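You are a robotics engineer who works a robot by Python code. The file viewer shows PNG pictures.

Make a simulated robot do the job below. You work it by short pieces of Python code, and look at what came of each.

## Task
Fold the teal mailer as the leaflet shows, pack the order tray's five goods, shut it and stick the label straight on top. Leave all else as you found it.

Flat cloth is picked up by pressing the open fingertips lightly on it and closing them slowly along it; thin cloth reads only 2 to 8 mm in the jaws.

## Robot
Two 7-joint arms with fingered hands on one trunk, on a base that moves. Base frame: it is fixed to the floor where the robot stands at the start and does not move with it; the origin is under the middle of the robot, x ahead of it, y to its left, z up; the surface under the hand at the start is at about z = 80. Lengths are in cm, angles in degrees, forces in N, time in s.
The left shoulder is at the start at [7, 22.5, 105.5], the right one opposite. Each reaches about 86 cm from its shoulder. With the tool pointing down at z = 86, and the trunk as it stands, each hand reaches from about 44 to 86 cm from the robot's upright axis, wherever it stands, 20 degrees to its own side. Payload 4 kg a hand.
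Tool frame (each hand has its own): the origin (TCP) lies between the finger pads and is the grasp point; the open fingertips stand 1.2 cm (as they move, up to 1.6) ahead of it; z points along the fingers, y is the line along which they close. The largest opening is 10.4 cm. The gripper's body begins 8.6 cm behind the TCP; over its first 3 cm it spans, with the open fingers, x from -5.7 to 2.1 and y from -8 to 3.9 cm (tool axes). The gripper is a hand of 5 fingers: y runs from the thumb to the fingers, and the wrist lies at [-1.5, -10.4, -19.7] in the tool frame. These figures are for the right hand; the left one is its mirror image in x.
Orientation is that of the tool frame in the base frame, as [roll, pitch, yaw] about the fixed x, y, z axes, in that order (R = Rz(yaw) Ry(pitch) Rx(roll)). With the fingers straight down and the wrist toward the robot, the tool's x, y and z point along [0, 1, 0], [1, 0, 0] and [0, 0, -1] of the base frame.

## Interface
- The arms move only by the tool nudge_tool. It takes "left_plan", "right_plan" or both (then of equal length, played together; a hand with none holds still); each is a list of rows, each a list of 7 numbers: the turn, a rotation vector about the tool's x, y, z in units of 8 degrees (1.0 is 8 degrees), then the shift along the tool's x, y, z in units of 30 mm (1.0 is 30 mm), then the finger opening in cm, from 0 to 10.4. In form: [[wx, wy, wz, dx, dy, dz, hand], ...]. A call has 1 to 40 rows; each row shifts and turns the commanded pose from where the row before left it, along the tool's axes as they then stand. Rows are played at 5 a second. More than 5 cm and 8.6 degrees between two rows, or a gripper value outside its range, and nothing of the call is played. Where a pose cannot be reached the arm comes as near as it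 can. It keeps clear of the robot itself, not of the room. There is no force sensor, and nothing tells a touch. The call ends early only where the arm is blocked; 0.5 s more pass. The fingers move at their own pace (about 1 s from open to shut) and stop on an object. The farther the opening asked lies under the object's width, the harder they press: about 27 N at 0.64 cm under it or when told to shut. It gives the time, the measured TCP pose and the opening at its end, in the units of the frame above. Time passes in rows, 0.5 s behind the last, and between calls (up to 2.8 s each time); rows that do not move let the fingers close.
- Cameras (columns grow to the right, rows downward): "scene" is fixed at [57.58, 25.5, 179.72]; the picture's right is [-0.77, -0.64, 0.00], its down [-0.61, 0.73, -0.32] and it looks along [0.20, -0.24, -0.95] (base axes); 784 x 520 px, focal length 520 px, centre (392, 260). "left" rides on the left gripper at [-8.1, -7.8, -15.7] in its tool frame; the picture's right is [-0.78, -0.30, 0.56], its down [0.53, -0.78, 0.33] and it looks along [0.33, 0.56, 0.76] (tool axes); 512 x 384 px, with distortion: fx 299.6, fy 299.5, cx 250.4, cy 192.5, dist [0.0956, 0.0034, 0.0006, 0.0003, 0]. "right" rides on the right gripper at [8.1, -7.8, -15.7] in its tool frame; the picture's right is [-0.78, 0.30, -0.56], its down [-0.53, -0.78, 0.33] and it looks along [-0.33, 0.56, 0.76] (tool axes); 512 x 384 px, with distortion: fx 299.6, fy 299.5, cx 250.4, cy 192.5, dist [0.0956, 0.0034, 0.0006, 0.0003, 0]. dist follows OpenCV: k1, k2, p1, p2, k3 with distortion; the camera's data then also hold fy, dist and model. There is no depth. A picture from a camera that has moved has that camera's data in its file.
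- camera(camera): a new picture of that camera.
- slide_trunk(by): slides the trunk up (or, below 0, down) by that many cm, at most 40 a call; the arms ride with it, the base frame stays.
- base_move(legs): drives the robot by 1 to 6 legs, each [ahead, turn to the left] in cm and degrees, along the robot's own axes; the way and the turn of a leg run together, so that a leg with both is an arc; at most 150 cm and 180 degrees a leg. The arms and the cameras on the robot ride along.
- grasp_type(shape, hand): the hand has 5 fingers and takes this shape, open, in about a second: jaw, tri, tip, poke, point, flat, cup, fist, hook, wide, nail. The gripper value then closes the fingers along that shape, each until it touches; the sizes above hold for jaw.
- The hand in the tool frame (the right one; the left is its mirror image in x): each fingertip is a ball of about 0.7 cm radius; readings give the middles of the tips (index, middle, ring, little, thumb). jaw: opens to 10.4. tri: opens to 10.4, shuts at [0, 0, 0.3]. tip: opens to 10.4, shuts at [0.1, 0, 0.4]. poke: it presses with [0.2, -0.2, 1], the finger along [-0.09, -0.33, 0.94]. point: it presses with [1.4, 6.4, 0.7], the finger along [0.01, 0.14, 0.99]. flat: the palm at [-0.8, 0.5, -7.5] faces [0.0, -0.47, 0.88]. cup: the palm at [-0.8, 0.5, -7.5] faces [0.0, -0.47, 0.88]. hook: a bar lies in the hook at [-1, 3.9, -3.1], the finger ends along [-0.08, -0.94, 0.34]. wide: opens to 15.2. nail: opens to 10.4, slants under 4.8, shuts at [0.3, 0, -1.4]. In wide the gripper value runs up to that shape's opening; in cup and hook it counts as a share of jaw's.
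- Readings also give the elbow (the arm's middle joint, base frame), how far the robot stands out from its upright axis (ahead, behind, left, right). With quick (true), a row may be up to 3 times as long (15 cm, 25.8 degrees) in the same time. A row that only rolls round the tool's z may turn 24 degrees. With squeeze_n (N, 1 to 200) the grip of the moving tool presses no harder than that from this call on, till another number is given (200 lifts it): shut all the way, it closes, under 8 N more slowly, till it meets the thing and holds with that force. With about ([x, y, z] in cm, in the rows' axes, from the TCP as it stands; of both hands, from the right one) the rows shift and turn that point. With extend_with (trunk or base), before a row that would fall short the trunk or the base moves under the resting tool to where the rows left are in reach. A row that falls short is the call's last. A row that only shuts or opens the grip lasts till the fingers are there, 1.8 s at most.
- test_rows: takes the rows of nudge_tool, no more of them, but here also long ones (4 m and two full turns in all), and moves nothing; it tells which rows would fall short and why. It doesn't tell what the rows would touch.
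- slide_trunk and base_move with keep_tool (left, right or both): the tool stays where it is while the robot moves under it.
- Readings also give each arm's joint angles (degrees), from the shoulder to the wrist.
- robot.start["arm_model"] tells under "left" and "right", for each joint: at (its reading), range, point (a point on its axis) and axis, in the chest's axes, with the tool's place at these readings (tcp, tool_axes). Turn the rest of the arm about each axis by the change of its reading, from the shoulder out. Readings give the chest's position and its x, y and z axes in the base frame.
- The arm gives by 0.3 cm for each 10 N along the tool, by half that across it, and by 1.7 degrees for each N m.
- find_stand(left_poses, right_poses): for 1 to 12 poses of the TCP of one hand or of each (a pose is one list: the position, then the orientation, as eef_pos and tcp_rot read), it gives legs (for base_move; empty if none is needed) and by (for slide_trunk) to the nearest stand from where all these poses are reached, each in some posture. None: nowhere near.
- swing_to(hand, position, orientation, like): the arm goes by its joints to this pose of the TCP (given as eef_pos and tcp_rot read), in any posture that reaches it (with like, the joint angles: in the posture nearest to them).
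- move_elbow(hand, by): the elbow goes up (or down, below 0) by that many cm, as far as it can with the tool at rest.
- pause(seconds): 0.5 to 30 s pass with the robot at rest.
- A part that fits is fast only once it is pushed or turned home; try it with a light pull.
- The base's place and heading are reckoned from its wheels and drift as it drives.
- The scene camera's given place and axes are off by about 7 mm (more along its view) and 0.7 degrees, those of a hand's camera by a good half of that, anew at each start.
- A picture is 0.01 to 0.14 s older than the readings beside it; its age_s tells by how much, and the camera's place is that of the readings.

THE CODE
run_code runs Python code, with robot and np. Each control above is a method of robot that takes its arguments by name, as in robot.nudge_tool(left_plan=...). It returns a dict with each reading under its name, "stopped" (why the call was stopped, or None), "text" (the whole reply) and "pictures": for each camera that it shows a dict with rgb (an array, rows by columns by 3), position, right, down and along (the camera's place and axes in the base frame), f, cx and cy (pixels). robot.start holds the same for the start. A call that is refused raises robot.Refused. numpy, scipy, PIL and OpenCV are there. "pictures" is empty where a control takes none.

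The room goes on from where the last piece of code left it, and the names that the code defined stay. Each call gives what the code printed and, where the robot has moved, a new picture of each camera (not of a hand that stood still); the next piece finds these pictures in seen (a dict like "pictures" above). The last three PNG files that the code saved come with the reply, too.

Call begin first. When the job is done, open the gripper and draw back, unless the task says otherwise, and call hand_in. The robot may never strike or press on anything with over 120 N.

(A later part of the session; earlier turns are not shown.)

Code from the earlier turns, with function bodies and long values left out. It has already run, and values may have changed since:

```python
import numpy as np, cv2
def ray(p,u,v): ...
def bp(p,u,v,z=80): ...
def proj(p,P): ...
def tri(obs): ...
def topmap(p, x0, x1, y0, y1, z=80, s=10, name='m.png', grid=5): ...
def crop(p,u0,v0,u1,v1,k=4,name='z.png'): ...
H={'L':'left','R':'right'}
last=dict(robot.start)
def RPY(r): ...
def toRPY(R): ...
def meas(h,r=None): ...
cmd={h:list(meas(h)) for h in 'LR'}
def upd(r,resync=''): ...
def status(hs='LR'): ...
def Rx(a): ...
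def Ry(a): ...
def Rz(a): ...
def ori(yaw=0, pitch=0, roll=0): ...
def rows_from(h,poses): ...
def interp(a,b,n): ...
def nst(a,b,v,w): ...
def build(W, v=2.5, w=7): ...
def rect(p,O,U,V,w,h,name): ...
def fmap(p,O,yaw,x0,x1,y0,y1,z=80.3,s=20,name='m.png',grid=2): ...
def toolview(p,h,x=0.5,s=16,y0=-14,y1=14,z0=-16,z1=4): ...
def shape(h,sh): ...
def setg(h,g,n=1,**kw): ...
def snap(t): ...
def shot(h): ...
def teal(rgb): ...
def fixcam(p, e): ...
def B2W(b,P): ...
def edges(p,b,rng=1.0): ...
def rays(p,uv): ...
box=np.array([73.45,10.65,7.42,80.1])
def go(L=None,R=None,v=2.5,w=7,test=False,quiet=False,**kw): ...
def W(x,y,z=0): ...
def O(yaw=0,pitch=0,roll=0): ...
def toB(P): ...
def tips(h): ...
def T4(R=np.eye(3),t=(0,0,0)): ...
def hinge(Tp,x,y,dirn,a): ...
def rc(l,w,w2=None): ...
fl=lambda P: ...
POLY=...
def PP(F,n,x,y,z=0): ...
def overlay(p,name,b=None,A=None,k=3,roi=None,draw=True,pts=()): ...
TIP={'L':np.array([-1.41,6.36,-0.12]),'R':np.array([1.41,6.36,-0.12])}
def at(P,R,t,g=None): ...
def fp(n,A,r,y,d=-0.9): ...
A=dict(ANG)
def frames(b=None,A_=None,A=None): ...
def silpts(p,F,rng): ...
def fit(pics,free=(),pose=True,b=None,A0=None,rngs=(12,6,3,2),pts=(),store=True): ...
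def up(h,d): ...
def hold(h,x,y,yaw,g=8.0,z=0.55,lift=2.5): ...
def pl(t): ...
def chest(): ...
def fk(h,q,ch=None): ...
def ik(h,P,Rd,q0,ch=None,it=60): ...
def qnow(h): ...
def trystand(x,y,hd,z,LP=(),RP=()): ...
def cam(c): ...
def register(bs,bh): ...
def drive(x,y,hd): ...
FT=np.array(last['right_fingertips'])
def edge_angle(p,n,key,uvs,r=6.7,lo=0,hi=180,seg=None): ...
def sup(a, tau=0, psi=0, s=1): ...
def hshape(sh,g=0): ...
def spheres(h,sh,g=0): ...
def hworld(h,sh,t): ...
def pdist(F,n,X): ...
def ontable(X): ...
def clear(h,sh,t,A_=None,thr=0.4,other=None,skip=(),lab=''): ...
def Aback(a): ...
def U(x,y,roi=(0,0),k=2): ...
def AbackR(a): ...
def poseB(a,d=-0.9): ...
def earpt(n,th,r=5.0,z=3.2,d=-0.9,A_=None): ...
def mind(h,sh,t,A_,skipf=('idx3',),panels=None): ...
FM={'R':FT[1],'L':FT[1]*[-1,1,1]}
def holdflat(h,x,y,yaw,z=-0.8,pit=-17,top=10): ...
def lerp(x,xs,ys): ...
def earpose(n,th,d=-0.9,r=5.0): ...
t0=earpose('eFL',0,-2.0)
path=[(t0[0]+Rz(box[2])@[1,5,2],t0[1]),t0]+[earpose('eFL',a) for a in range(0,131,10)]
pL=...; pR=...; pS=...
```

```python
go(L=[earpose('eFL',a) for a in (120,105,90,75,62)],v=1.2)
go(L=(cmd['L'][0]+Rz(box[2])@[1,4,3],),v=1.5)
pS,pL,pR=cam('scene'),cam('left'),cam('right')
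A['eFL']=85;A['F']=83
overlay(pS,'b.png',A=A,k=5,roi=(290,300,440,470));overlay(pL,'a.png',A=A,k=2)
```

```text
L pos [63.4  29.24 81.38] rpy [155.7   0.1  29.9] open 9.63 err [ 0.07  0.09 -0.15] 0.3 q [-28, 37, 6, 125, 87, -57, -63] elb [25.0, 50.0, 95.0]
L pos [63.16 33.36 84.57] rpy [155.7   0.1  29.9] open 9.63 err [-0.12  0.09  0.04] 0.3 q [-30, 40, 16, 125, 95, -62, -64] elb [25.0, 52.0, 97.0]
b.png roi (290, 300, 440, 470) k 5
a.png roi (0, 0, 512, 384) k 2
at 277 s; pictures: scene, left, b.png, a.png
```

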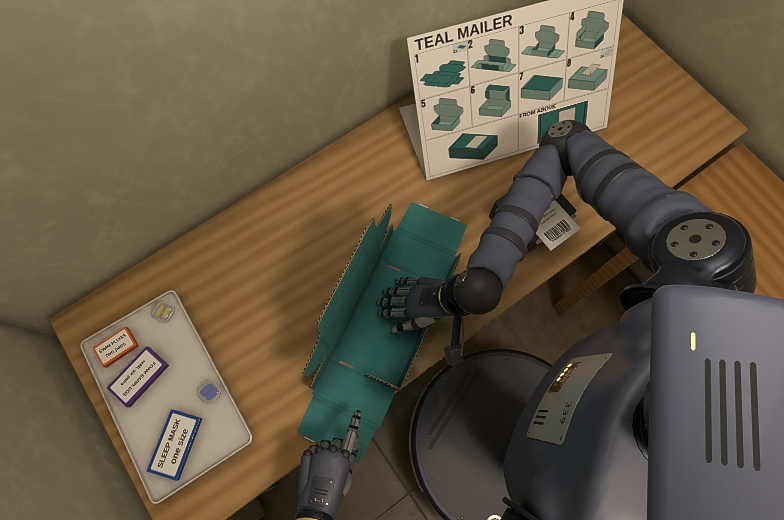

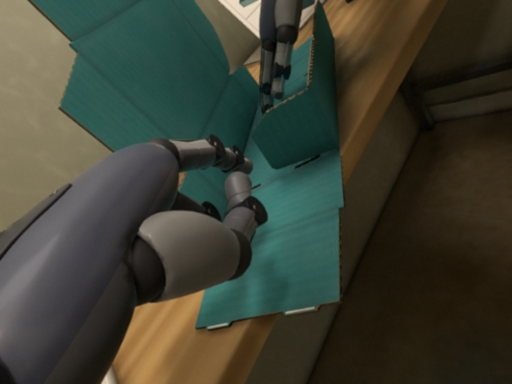

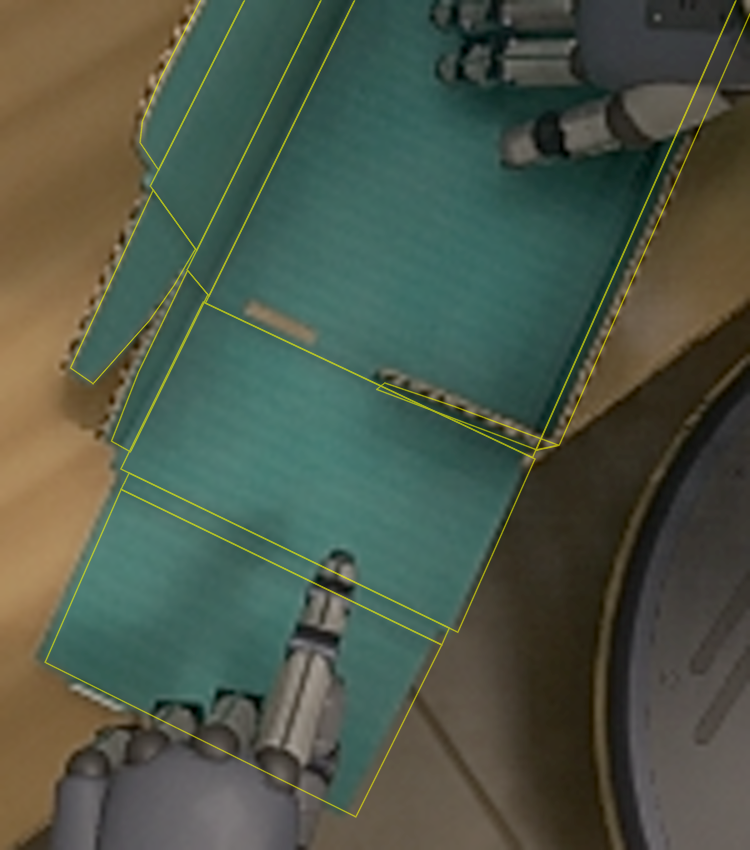

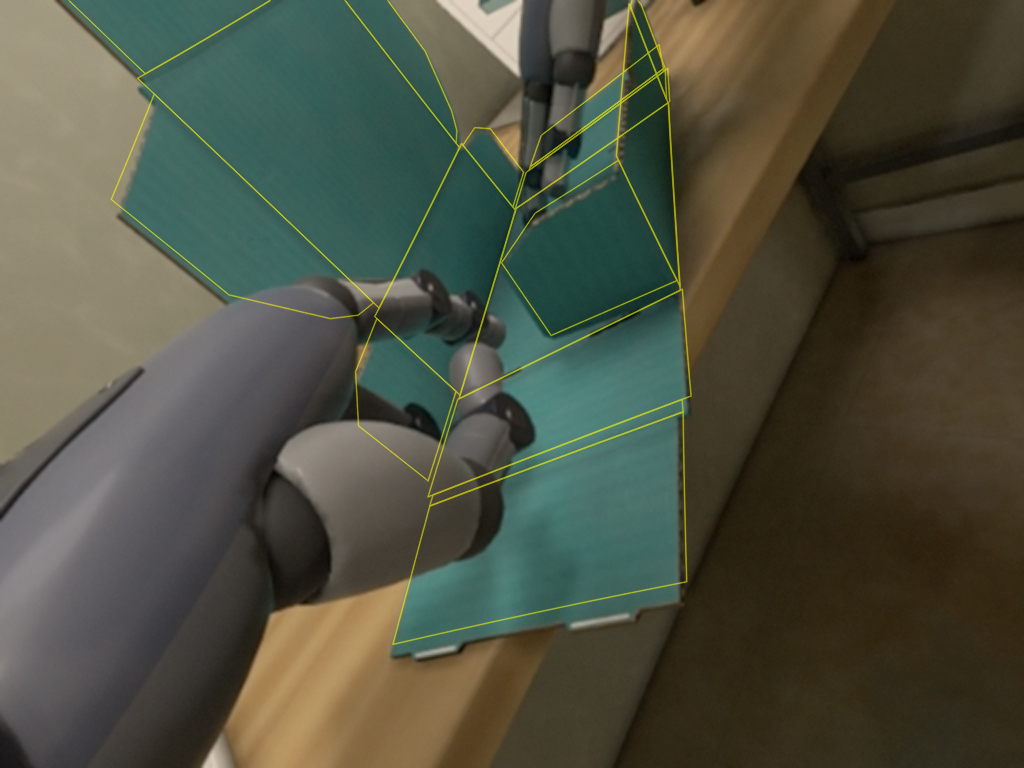

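```python
A['eFL']=87;A['F']=85
fit([pS,pL],[],rngs=(3,2))
def ear(n,mx=130):
    h=n[2]; s_=1 if h=='L' else -1
    t0=earpose(n,0,-1.9)
    path=[(t0[0]+Rz(box[2])@[0,5*s_,1.5],t0[1]),t0]+[earpose(n,a) for a in list(range(0,mx,10))+[mx]]
    o='R' if h=='L' else 'L'
    for a in (0,45,90,110,mx): clear(h,'point',earpose(n,a),{**A,n:a},lab=a,other=(o,'flat',(*meas(o),0)))
    if go(**{h:path},test=True):
        go(**{h:path[:2]},v=2); go(**{h:path[2:]},v=1.0)
        overlay(cam('scene'),'c.png',A={**A,n:mx},k=3)
        go(**{h:[earpose(n,a) for a in (120,105,90,75,62)]},v=1.2,quiet=True)
        go(**{h:(cmd[h][0]+Rz(box[2])@[-1 if n[1]=='B' else 1,4*s_,3],)},v=1.5)
        A[n]=87
        overlay(cam('scene'),'b.png',A=A,k=4);overlay(cam(H[h]),'a.png',A=A,k=2)
ear('eBL')
```

```text
box [72.02 10.74 14.82 80.25] {} rms 0.48 {'F': 19, 'tuck': 2, 'eFR': 6, 'eBL': 4, 'wL': 11, 'wR': 7, 'iL': 7, 'iR': 25, 'floor': 9, 'eBR': 3, 'oL': 5, 'oR': 5}
0 L eBL:idx3 -0.1,idx2 -0.0
45 L eBL:idx3 -0.1
90 L eBL:idx3 -0.0
110 L eBL:idx3 -0.0
130 L eBL:idx3 -0.0
every row is in reach
L pos [76.79 34.63 80.91] rpy [155.8   0.1   9.9] open 9.63 err [ 0.01  0.34 -0.02] 0.2 q [14, 38, -11, 86, 100, -82, -81] elb [44.0, 52.0, 94.0]
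L pos [70.76 25.68 81.49] rpy [154.8   0.   28.7] open 9.63 err [0.1  0.49 0.51] 1.2 q [-9, 35, -8, 117, 82, -57, -56] elb [34.0, 49.0, 92.0]
c.png roi (263, 166, 501, 497) k 3
L pos [68.29 34.84 83.82] rpy [155.9   0.   21.6] open 0.03 err [-0.06  0.3  -0.16] 0.2 q [-13, 45, 5, 112, 101, -68, -69] elb [32.0, 54.0, 96.0]
b.png roi (263, 166, 501, 497) k 4
a.png roi (0, 0, 512, 384) k 2
at 289 s; pictures: scene, left, c.png, b.png, a.png
```

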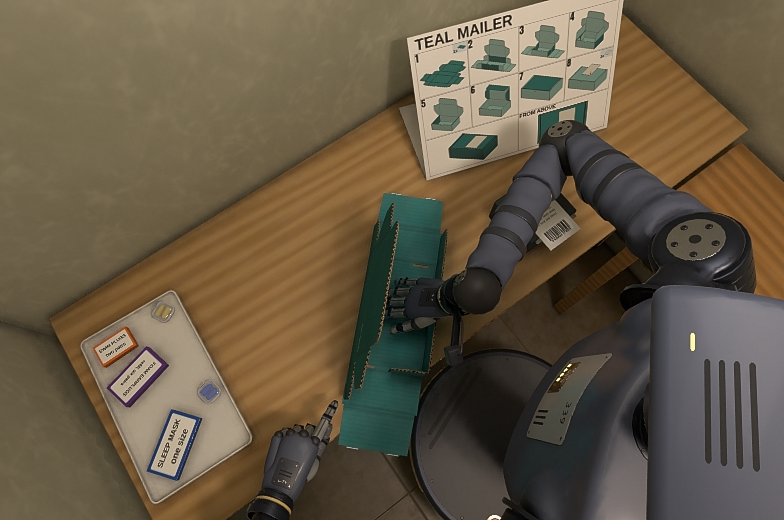

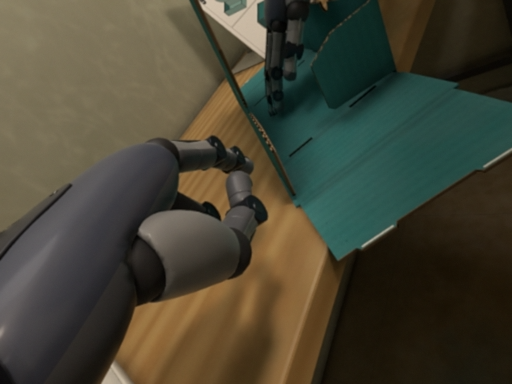

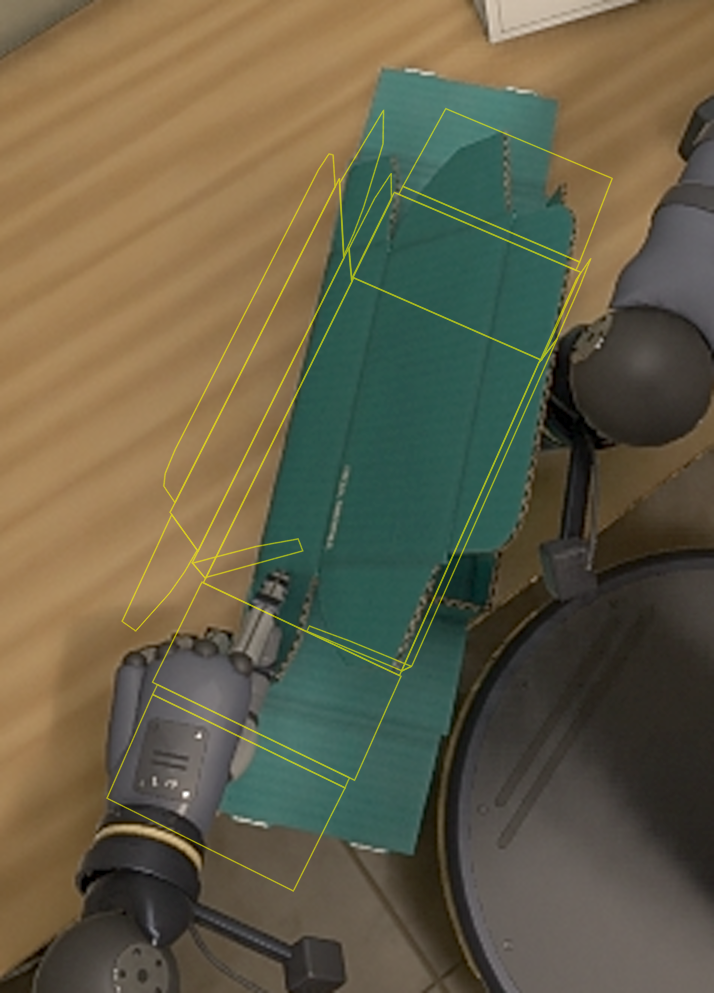

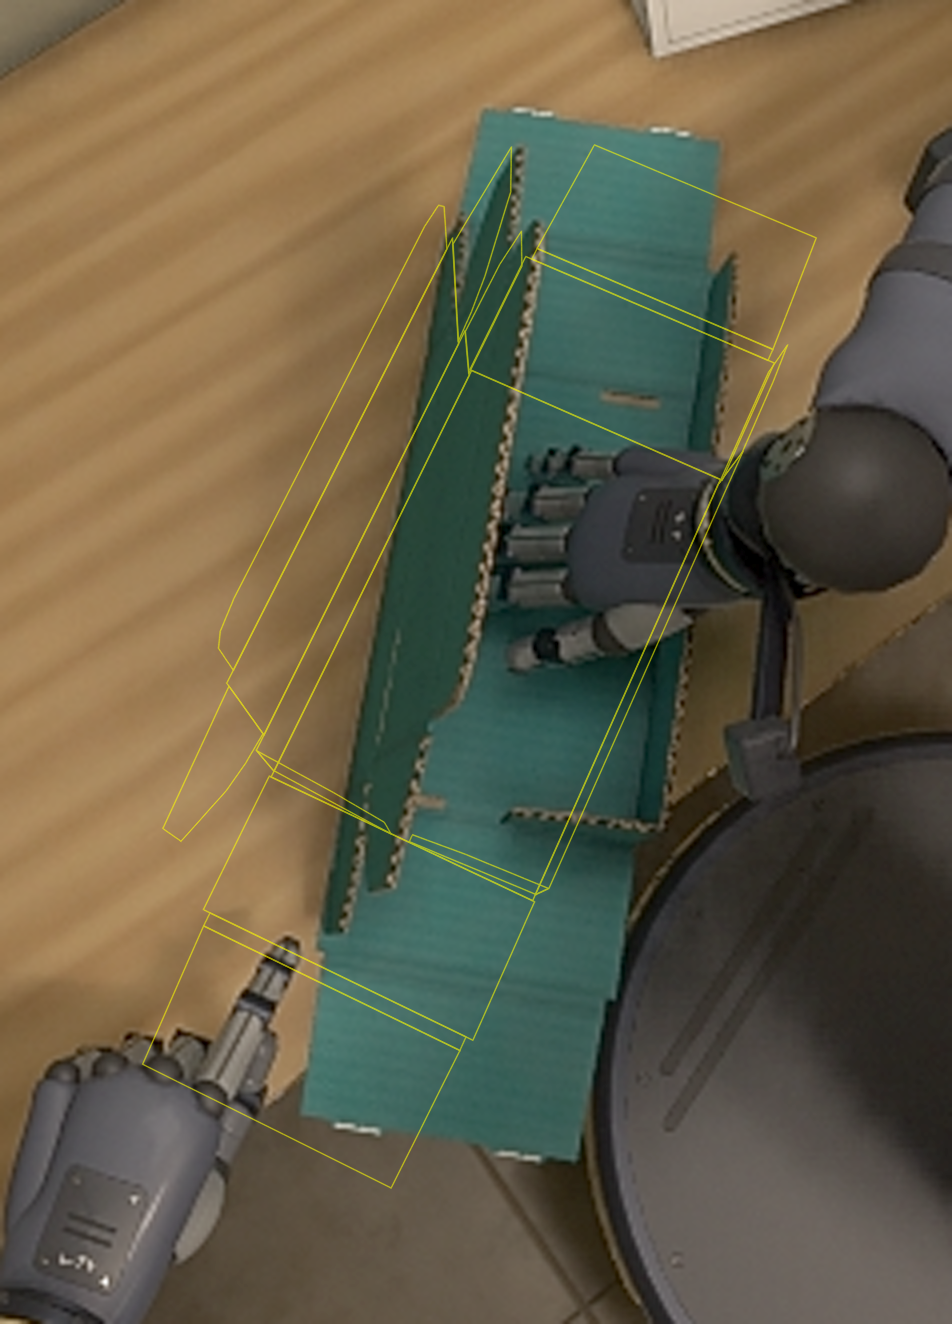

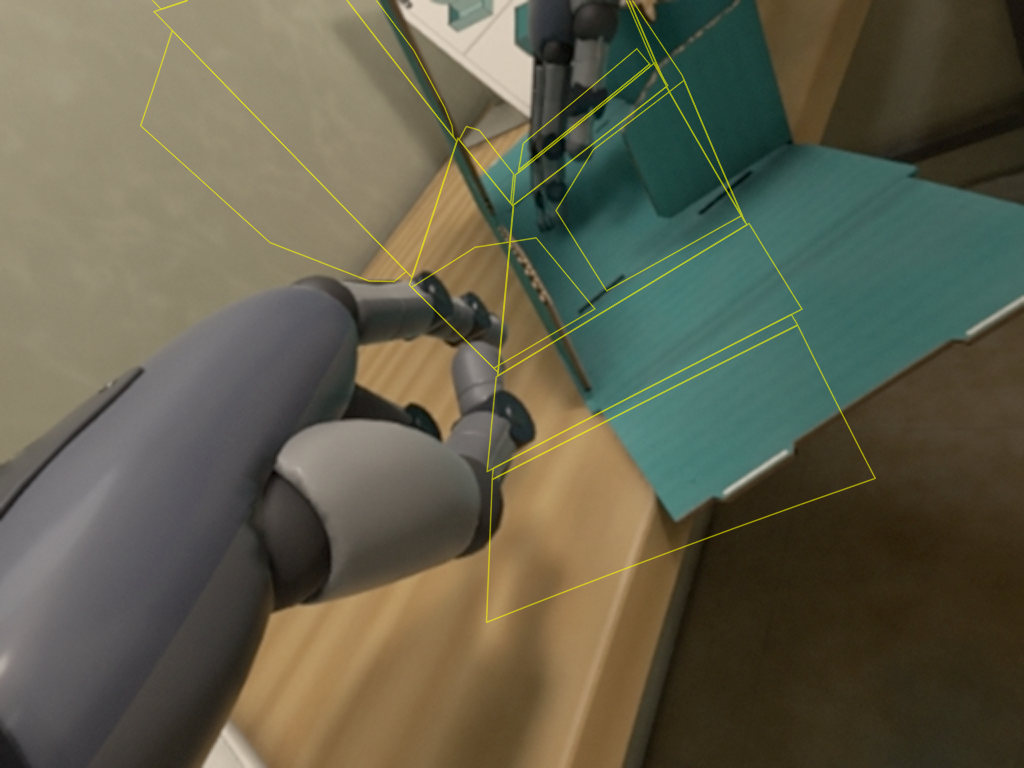

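```python
A['eBL']=0
pS,pL,pR=cam('scene'),cam('left'),cam('right')
ro=(263,166)
pts=[(pS,'iL',(6.6,-6.3),U(302,1113,ro,4)),(pS,'iL',(6.6,6.3),U(578,1160,ro,4)),(pS,'iR',(6.6,6.3),U(482,108,ro,4)),(pS,'iR',(6.6,-6.3),U(720,142,ro,4)),(pS,'eBL',(6.4,-5),U(344,930,ro,4)),(pS,'wL',(5.85,-10.8),U(393,886,ro,4)),(pS,'wR',(5.85,10.8),U(520,148,ro,4)),(pS,'eFR',(6.4,-5),U(733,256,ro,4))]
fit([],['B','lid','F'],pts=pts,b=[72,8,32,80.25],A0={'B':100})
fit([pS,pL,pR],['B','lid','wL','eBL'],rngs=(3,2))
overlay(pS,'b.png',A=A,k=3);overlay(pL,'a.png',A=A,k=2);overlay(pR,'c.png',A=A,k=2); status(); print(toB(tips('R')))
```

```text
box [72.04  8.75 30.6  80.25] {'B': np.float64(105.8), 'lid': np.float64(-3.5), 'F': np.float64(81.6)} rms 0.93 {}
box [72.04  8.89 30.4  80.25] {'B': np.float64(100.6), 'lid': np.float64(6.9), 'wL': np.float64(-1.5), 'eBL': np.float64(-0.8)} rms 0.37 {'floor': 45, 'F': 32, 'B': 36, 'eFR': 5, 'eBL': 11, 'eBR': 9, 'oL': 10, 'iL': 14, 'oR': 7, 'iR': 20, 'lid': 5, 'eFL': 5, 'wL': 2}
b.png roi (302, 158, 480, 491) k 3
a.png roi (0, 0, 512, 384) k 2
c.png roi (0, 0, 512, 384) k 2
L pos [68.29 34.84 83.82] rpy [155.9   0.   21.6] open 0.03 err [-0.06  0.3  -0.16] 0.2 q [-13, 45, 5, 112, 101, -68, -69] elb [32.0, 54.0, 96.0]
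R pos [65.49  5.5  81.4 ] rpy [-165.6   -0.1  115.1] open 9.6 err [0.37 0.47 0.61] 2.6 q [52, 35, -88, 132, 32, -89, 73] elb [64.0, -29.0, 101.0]
[[ 2.59  0.66  1.12]
 [ 3.26 -1.62  0.57]
 [ 2.39 -3.83  1.11]
 [ 0.36 -5.8   2.75]
 [-0.4   3.81  4.37]]
at 289 s; pictures: b.png, a.png, c.png
```

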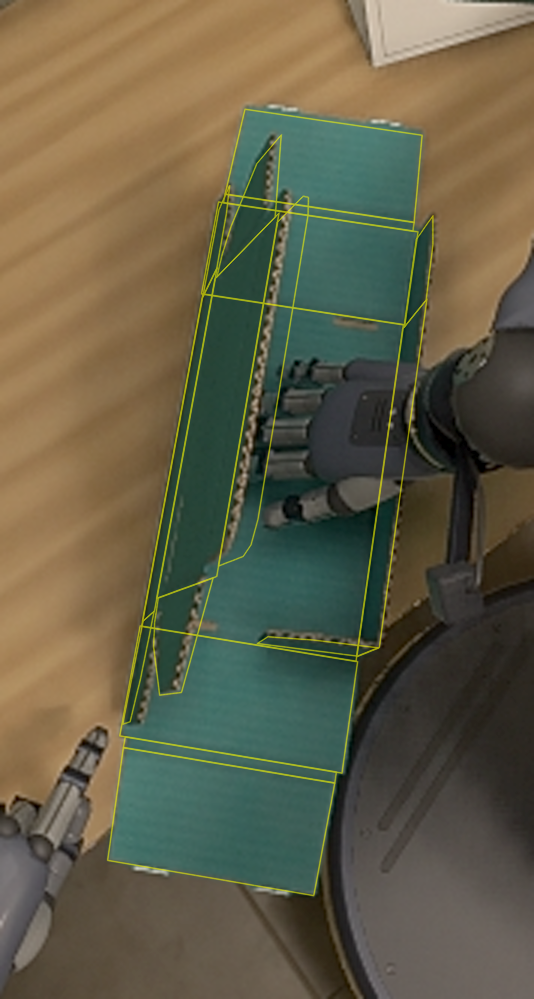

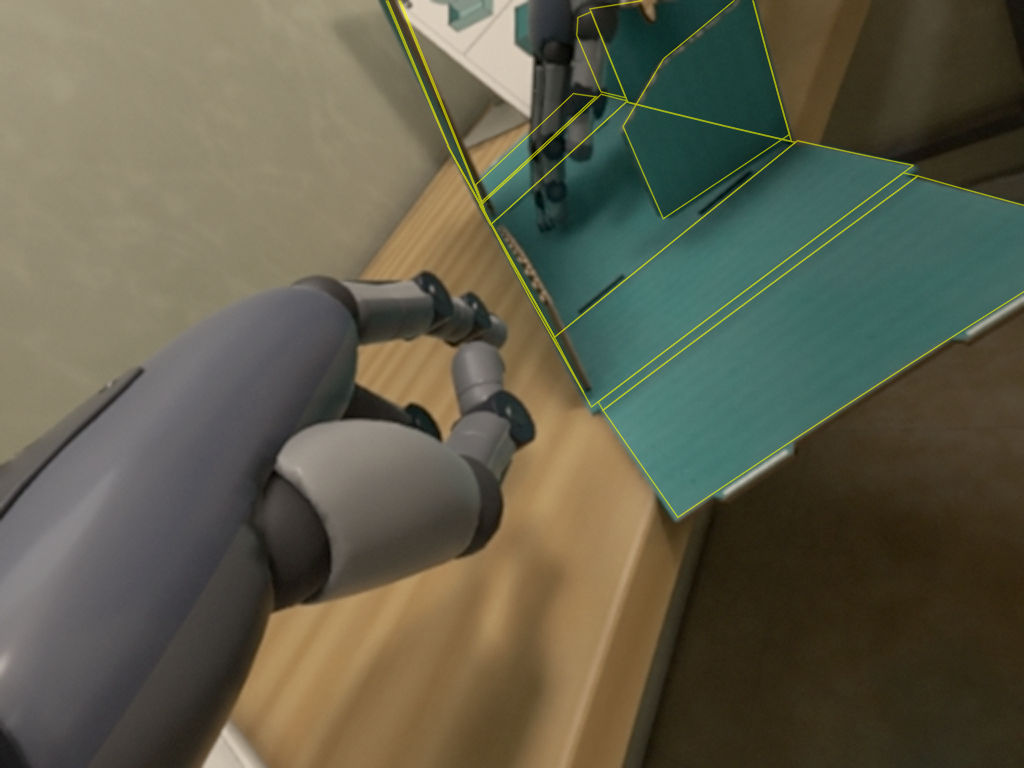

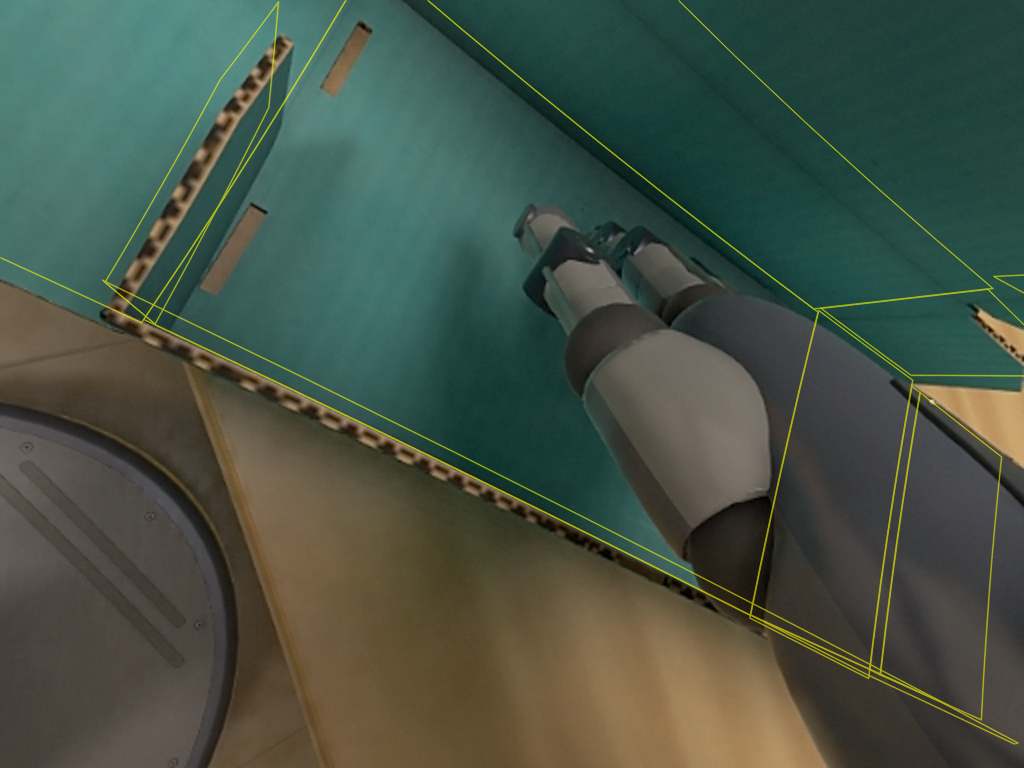

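```python
A.update(B=105,lid=-2,wL=0,eBL=0,F=79)
for Bv in (105,80):
    A_={**A,'B':Bv}; res=[]
    for yaw in range(-80,-19,10):
        for pit in (0,12,24,35):
            res.append((mind('L','point',at(fp('B',A_,4.0,9,0.7),O(yaw,pit),TIP['L']),A_,('idx3','idx2')),yaw,pit))
    res.sort(reverse=True); print(Bv,[(float(a[0]),a[1],y,p) for a,y,p in res[:8]])
```

```text
105 [(0.7, 'eBL:ring1', -40, 35), (0.3, 'eBL:ring1', -40, 24), (0.1, 'wL:ring1', -30, 12), (-0.0, 'eFL:th1', -20, 12), (-0.1, 'eFL:th1', -30, 35), (-0.1, 'eFL:th1', -30, 24), (-0.6, 'wL:lit1', -20, 0), (-0.7, 'eBL:ring2', -60, 24)]
80 [(1.7, 'eFL:th1', -30, 12), (1.4, 'lid:idx1', -20, 0), (1.4, 'lid:idx1', -30, 0), (1.1, 'eFL:th1', -20, 12), (1.1, 'eBL:ring1', -40, 35), (1.1, 'eBL:ring1', -40, 24), (1.0, 'eFL:th1', -30, 24), (0.9, 'eBL:ring1', -40, 12)]
at 289 s; pictures: none, as the robot has not moved
```

```python
go(R=up('R',0.95),v=0.5)
piv=tips('R')[1]; print(toB(tips('R'))[:,2])
P0=W(-8.0,9.8,1.5); R0_=O(-75,24)
def rotp(P,R,c,a): return (Rz(a)@(np.asarray(P)-[c[0],c[1],0])+[c[0],c[1],0],Rz(a)@R)
path=[(cmd['L'][0]+[-3,2,6],None),at(W(-10,16,8),O(-80,20),TIP['L']),at(W(-9.3,9.8,1.5),R0_,TIP['L'])]
arc=[at(*rotp(P0,R0_,piv,-a),TIP['L']) for a in np.arange(0,28,4.5)]
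clear('L','point',path[-1],other=('R','flat',(*meas('R'),0)))
if go(L=path+arc,test=True):
    go(L=path,v=2); go(L=arc,v=0.6,w=2.5)
pS,pL,pR=cam('scene'),cam('left'),cam('right')
fit([pS],[],b=[72.3,10.6,4,80.25],rngs=(14,8,4,2)); overlay(pS,'b.png',A=A,k=3)
```

```text
R pos [65.26  5.26 82.06] rpy [-164.5   -0.2  115. ] open 9.6 err [0.14 0.23 0.32] 1.5 q [53, 35, -87, 132, 34, -90, 73] elb [65.0, -29.0, 102.0]
[1.6  0.58 1.57 3.24 4.91]
 L 
left hand would fall short: row 9, 10, 11 (row 9: joint 4 at its end (1 is at the shoulder); short by 2.1 cm and 2.0 degrees; another posture of the arm reaches the last pose; with extend_with the robot looks for a place from which the rows are in reach)
left fingertips at the last pose, as now bent (base frame): [[63.9, 19.8, 81.6], [63.5, 28.7, 84.0], [64.8, 29.6, 84.5], [65.8, 30.2, 84.8], [62.3, 23.4, 82.8]]
box [71.68  8.17 30.92 80.25] {} rms 0.26 {'floor': 18, 'B': 18, 'eBL': 5, 'eBR': 4, 'oL': 5, 'iL': 4, 'oR': 5, 'iR': 14}
b.png roi (307, 157, 485, 488) k 3
at 290 s; pictures: scene, right, b.png
```

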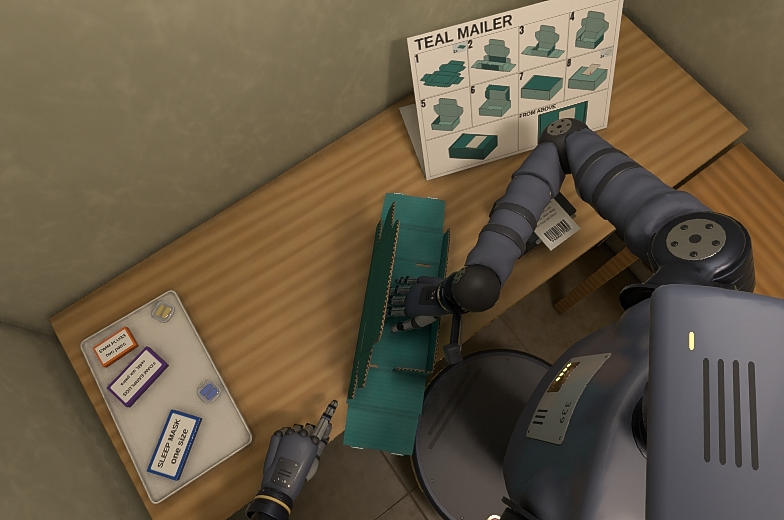

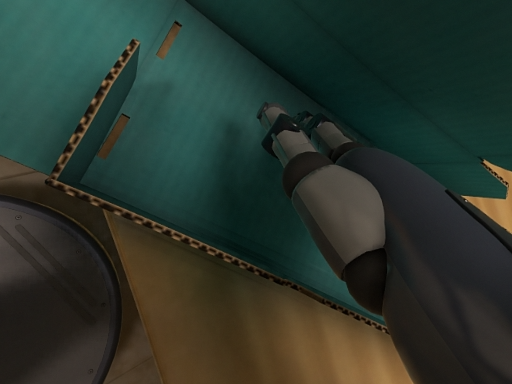

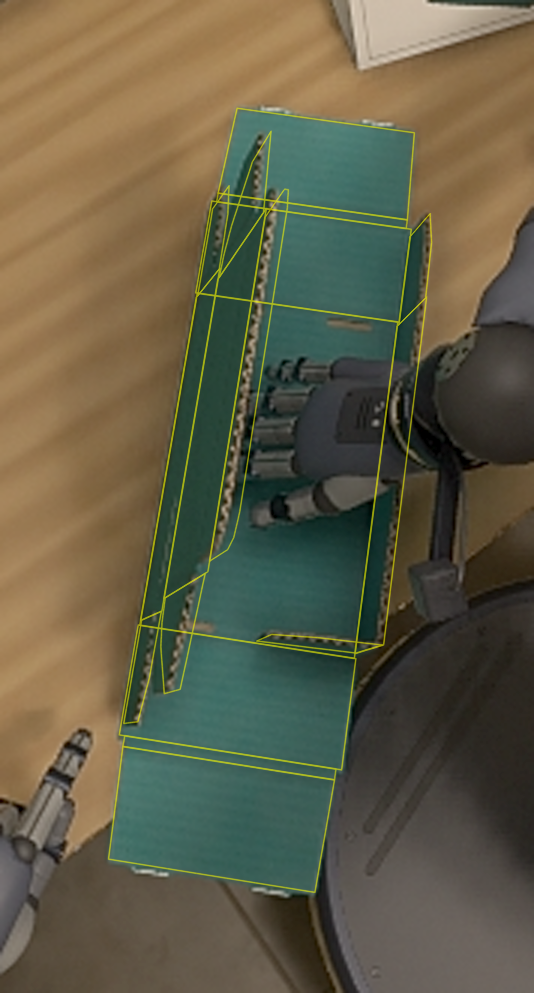

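```python
c={h:list(cmd[h]) for h in 'LR'}
upd(robot.slide_trunk(by=8,keep_tool='both')); status(); print(last['chest position'])
cmd['L']=list(meas('L'))
A['B']=102
fit([cam('scene')],[],rngs=(4,2))
piv=tips('R')[1]; print(toB(tips('R'))[:,2])
P0=W(-8.0,9.8,1.5); R0_=O(-75,24)
path=[(cmd['L'][0]+[-3,2,6],None),at(W(-10,16,7),O(-80,20),TIP['L']),at(W(-9.3,9.8,1.5),R0_,TIP['L'])]
arc=[at(*rotp(P0,R0_,piv,-a),TIP['L']) for a in np.arange(0,28,4.5)]
if go(L=path+arc,test=True):
    go(L=path,v=2); go(L=arc,v=0.6,w=2.5)
    pS,pL,pR=cam('scene'),cam('left'),cam('right')
    fit([pS],[],b=[72.3,10.3,4,80.25],rngs=(14,8,4,2)); overlay(pS,'b.png',A=A,k=3)
```

```text
L pos [68.32 34.67 83.72] rpy [155.9   0.   21.6] open 0.03 err [-0.03  0.13 -0.26] 0.2 q [-12, 40, -1, 100, 99, -66, -82] elb [33.0, 52.0, 101.0]
R pos [65.13  5.09 81.93] rpy [-163.9   -0.1  114.9] open 9.6 err [0.01 0.06 0.19] 0.9 q [46, 34, -93, 122, 25, -80, 72] elb [63.0, -29.0, 107.0]
[32.31, 8.09, 126.67]
box [71.69  8.15 30.93 80.25] {} rms 0.24 {'floor': 18, 'B': 18, 'eBL': 5, 'eBR': 5, 'oL': 5, 'iL': 4, 'oR': 5, 'iR': 15}
[1.36 0.59 1.34 3.03 4.7 ]
every row is in reach
L pos [55.49 16.75 79.13] rpy [156.2  -0.1  46.1] open 0.03 err [-0.01  0.01 -0.01] 0.3 q [-46, 13, -11, 122, 59, -32, -71] elb [15.0, 36.0, 103.0]
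L pos [62.58 24.98 79.13] rpy [156.   -0.1  19.1] open 9.61 err [-0.03  0.09 -0.01] 0.2 q [-20, 32, -9, 108, 88, -58, -82] elb [29.0, 48.0, 100.0]
box [72.98  9.92  9.88 80.25] {} rms 0.32 {'floor': 18, 'B': 29, 'lid': 33, 'tuck': 34, 'eBL': 3, 'eBR': 9, 'wL': 13, 'wR': 4, 'iL': 6, 'oR': 5, 'iR': 6}
b.png roi (253, 163, 508, 487) k 3
at 301 s; pictures: scene, left, b.png
```

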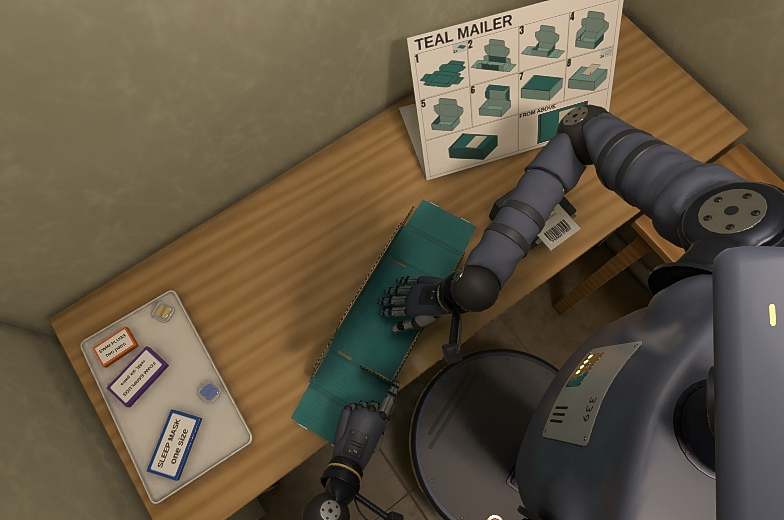

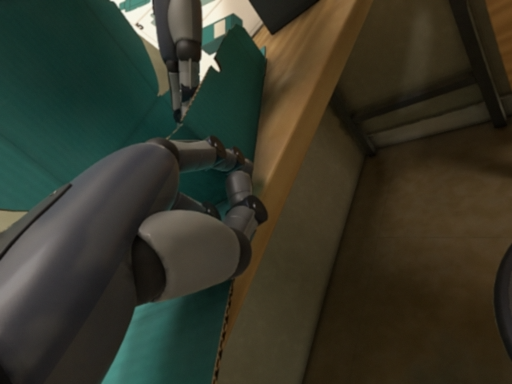

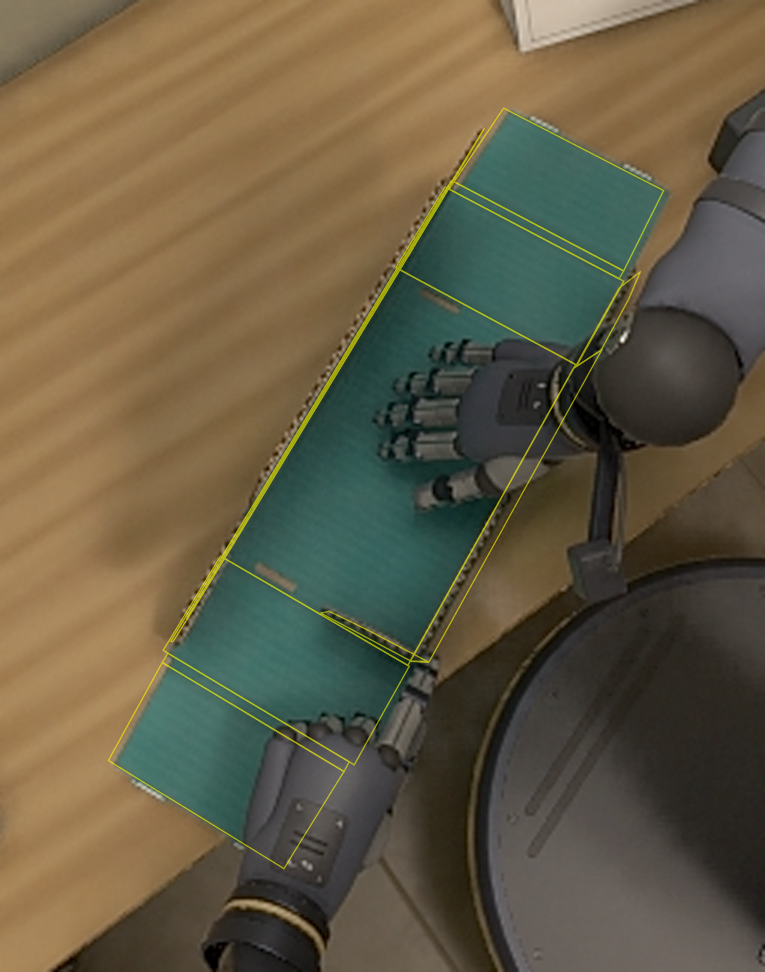

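```python
arc=[at(*rotp(P0,R0_,piv,-a),TIP['L']) for a in (30,34)]
go(L=arc,v=0.6,w=2.5,quiet=True)
go(L=[(cmd['L'][0]+[-1.5,1,0.5],),(cmd['L'][0]+[-2,5,7],)],v=1.5)
go(R=up('R',-1.1),v=0.5)
A['F']=86
pS,pL,pR=cam('scene'),cam('left'),cam('right')
fit([pS,pL],['B','lid'],b=[73.2,10.3,3,80.25],rngs=(10,6,3,2)); overlay(pS,'b.png',A=A,k=3)
print(toB(tips('R')))
def lidpush(Bv,l=0): return at(fp('lid',{**A,'B':Bv,'lid':l},3.0,8.5,0.7),O(-45,30),TIP['L'])
for Bv in (102,90,75): clear('L','point',lidpush(Bv),{**A,'B':Bv,'lid':0},other=('R','flat',(*meas('R'),0)),lab=Bv)
go(L=[lidpush(112),lidpush(75)],test=True)
```

```text
L pos [62.89 31.24 86.52] rpy [155.9   0.   12. ] open 0.0 err [ 0.21 -0.07  0.38] 0.1 q [-18, 43, -1, 111, 100, -69, -81] elb [30.0, 53.0, 103.0]
R pos [65.09  5.11 81.19] rpy [-165.9    0.   114.6] open 9.6 err [-0.03  0.08  0.55] 2.9 q [45, 35, -94, 122, 21, -78, 73] elb [62.0, -29.0, 107.0]
box [73.   10.12  3.6  80.25] {'B': np.float64(99.7), 'lid': np.float64(-0.5)} rms 0.76 {'floor': 25, 'F': 38, 'tuck': 15, 'eFR': 11, 'wL': 2, 'oL': 10, 'iL': 20, 'oR': 6, 'iR': 19, 'eBR': 1, 'wR': 1}
b.png roi (242, 168, 518, 482) k 3
[[ 0.59  0.14  0.96]
 [ 2.47 -1.59  0.34]
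 [ 2.4  -3.96  0.96]
 [ 1.44 -6.63  2.59]
 [-3.5   1.65  4.19]]
102 L lid:idx3 0.0,idx2 0.3 | wL:ring1 0.1,ring2 0.1
90 L lid:idx3 0.0 | wL:ring1 0.3,ring2 0.3
75 L lid:idx3 0.0
every row is in reach
at 305 s; pictures: scene, right, left, b.png
```

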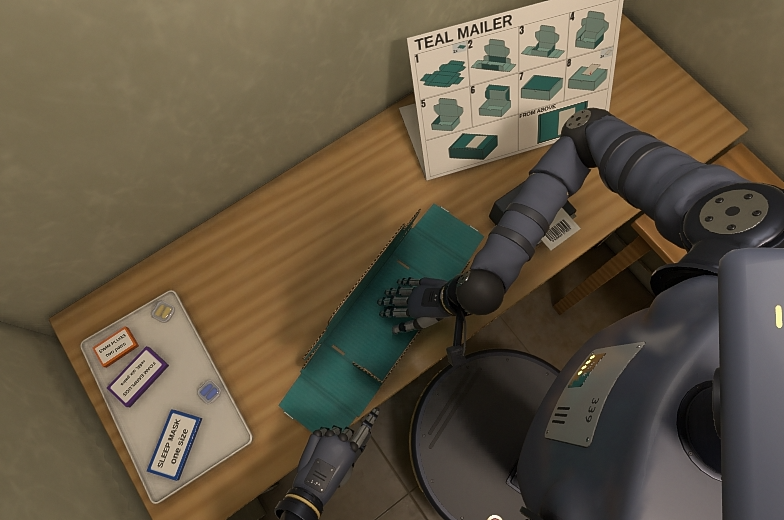

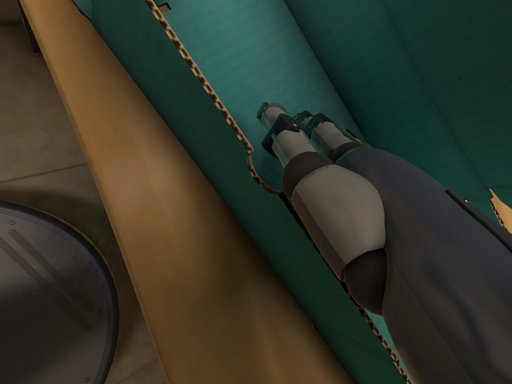

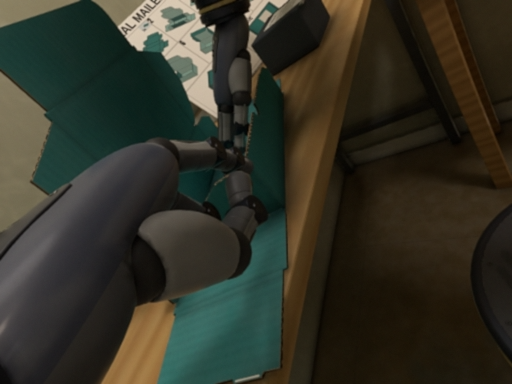

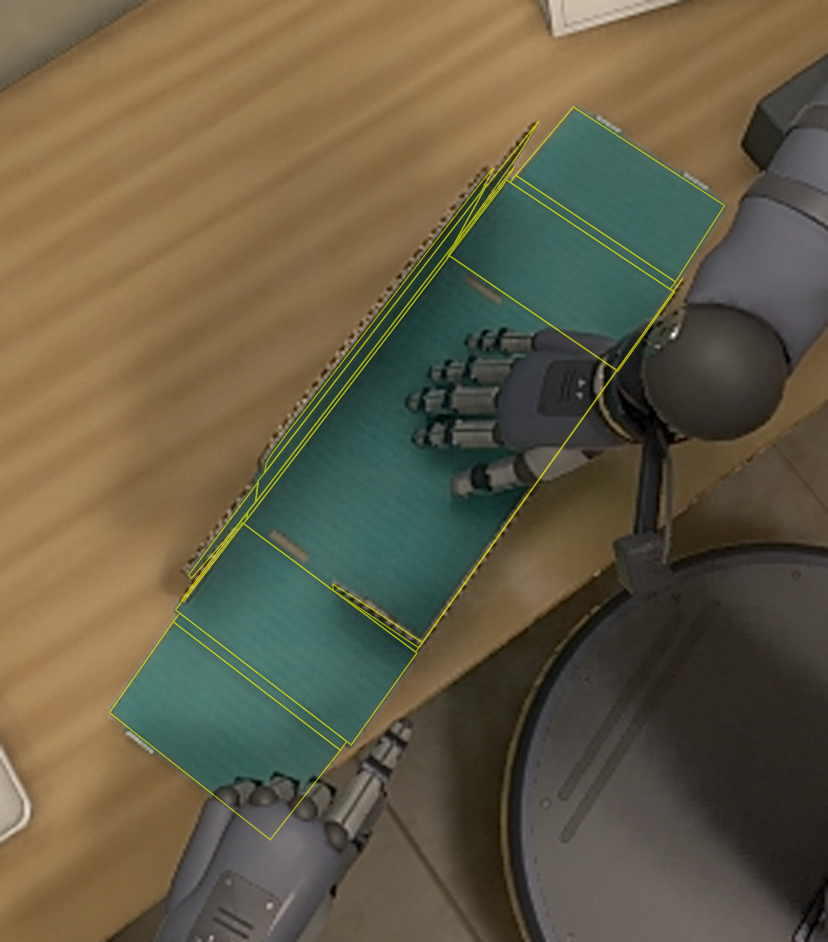

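```python
def lidpush(Bv,l=0): return at(fp('lid',{**A,'B':Bv,'lid':l},3.0,8.0,0.7),O(-42,30),TIP['L'])
go(L=[(cmd['L'][0]+[0,0,5],),lidpush(116)],v=2,quiet=True)
go(L=[lidpush(b) for b in (105,97,90,83,76,70)],v=0.8)
fit([cam('scene')],['B','lid'],A0={'B':73,'lid':-5},store=False)
go(L=[lidpush(b) for b in (80,92,104,115)],v=1.2,quiet=True)
go(L=at(W(0,22,12),O(-70,24),TIP['L']),v=2)
pS,pL,pR=cam('scene'),cam('left'),cam('right')
fit([pS,pL],['B','lid','wL'],A0={'B':82,'lid':-2}); overlay(pS,'b.png',A=A,k=3);overlay(pL,'a.png',A=A,k=2)
```

```text
L pos [78.55 23.21 86.39] rpy [150.1   0.2  51.7] open 9.61 err [-0.03  0.08 -0.02] 0.2 q [-8, 17, -8, 110, 57, -44, -45] elb [34.0, 40.0, 95.0]
box [73.19 10.24  3.38 80.25] {'B': np.float64(71.6), 'lid': np.float64(-4.9)} rms 0.41 {'floor': 11, 'F': 20, 'tuck': 19, 'eFR': 7, 'eBR': 7, 'wL': 15, 'wR': 15, 'iL': 2, 'oR': 1, 'iR': 11}
L pos [70.54 38.03 89.53] rpy [156.3   0.2  23.7] open 0.01 err [-0.02  0.16 -0.11] 0.4 q [-9, 45, 3, 103, 102, -69, -74] elb [34.0, 54.0, 103.0]
box [73.04 10.18  3.65 80.25] {'B': np.float64(87.4), 'lid': np.float64(-3.7), 'wL': np.float64(-1.3)} rms 0.64 {'floor': 19, 'F': 29, 'tuck': 17, 'eFR': 9, 'eBL': 7, 'eBR': 5, 'wL': 14, 'wR': 12, 'oL': 10, 'iL': 27, 'oR': 7, 'iR': 23}
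b.png roi (242, 159, 517, 482) k 3
a.png roi (0, 0, 512, 384) k 2
at 317 s; pictures: scene, left, b.png, a.png
```

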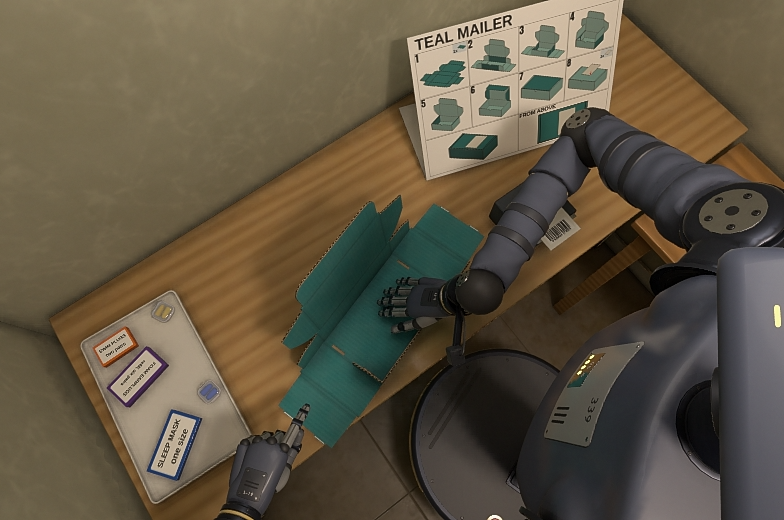

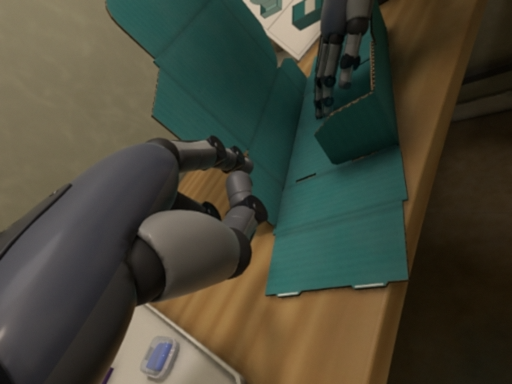

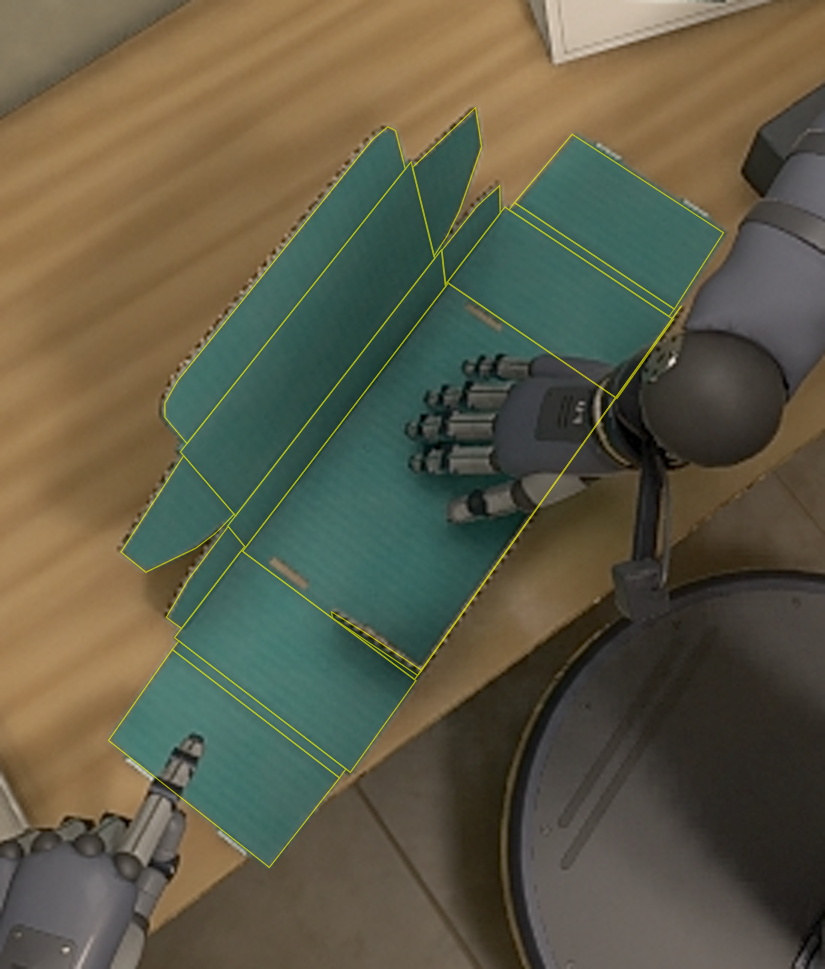

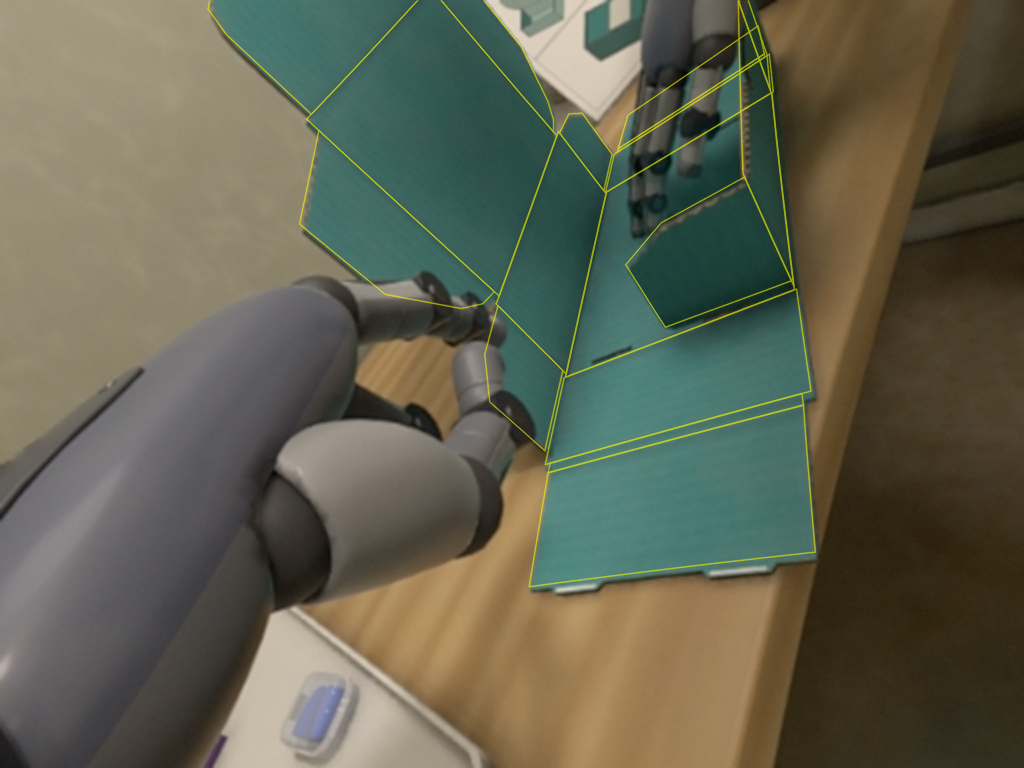

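```python
go(R=[(cmd['R'][0]+Rz(box[2])@[0.3,0,1.6],),(cmd['R'][0]+Rz(box[2])@[0.3,0,9],),(W(-4,0,14),O(8,-12))],v=1.5)
shape('R','jaw'); setg('R',8.5); upd(robot.pause(seconds=0.5))
JM8=np.array(last['right_fingertips'][1]); print(last['right_fingertips'])
def proppose(h,x,y,z,pit=-10,yaw=0): return at(W(x,y,z),O(yaw,pit),JM8*[1 if h=='R' else -1,1,1],8.5)
for x in (4.5,5,5.5):
    for Bv in (87,80): clear('R','jaw',proppose('R',x,2.2,0.7),{**A,'B':Bv},skip=('floor','table'),lab=(x,Bv))
go(R=[proppose('R',3,2.2,10),proppose('R',3,2.2,1.5),proppose('R',5.3,2.2,0.7)],test=True)
```

```text
R pos [69.07  9.91 94.06] rpy [-167.5    0.1  101.5] open 9.6 err [ 0.02 -0.02 -0.19] 0.5 q [56, 23, -81, 126, 36, -102, 84] elb [68.0, -23.0, 110.0]
[[0.56, 4.87, 0.52], [-1.11, 4.87, 0.34], [-2.7, 4.98, 0.0], [-4.19, 4.79, -1.53], [-0.02, -4.66, 0.41]]
(4.5, 87) R B:mid1 -0.1,mid2 -0.1
(4.5, 80) R 
(5, 87) R B:mid1 -0.6,mid2 -0.6,mid3 -0.0 | lid:mid1 0.3
(5, 80) R B:mid1 0.0,mid2 0.0,mid3 0.2
(5.5, 87) R B:mid2 -0.9,mid1 -0.8,mid3 -0.5 | lid:mid1 -0.1,ring1 0.3
(5.5, 80) R B:mid1 -0.5,mid2 -0.5,mid3 -0.3
every row is in reach
at 323 s; pictures: scene, right
```

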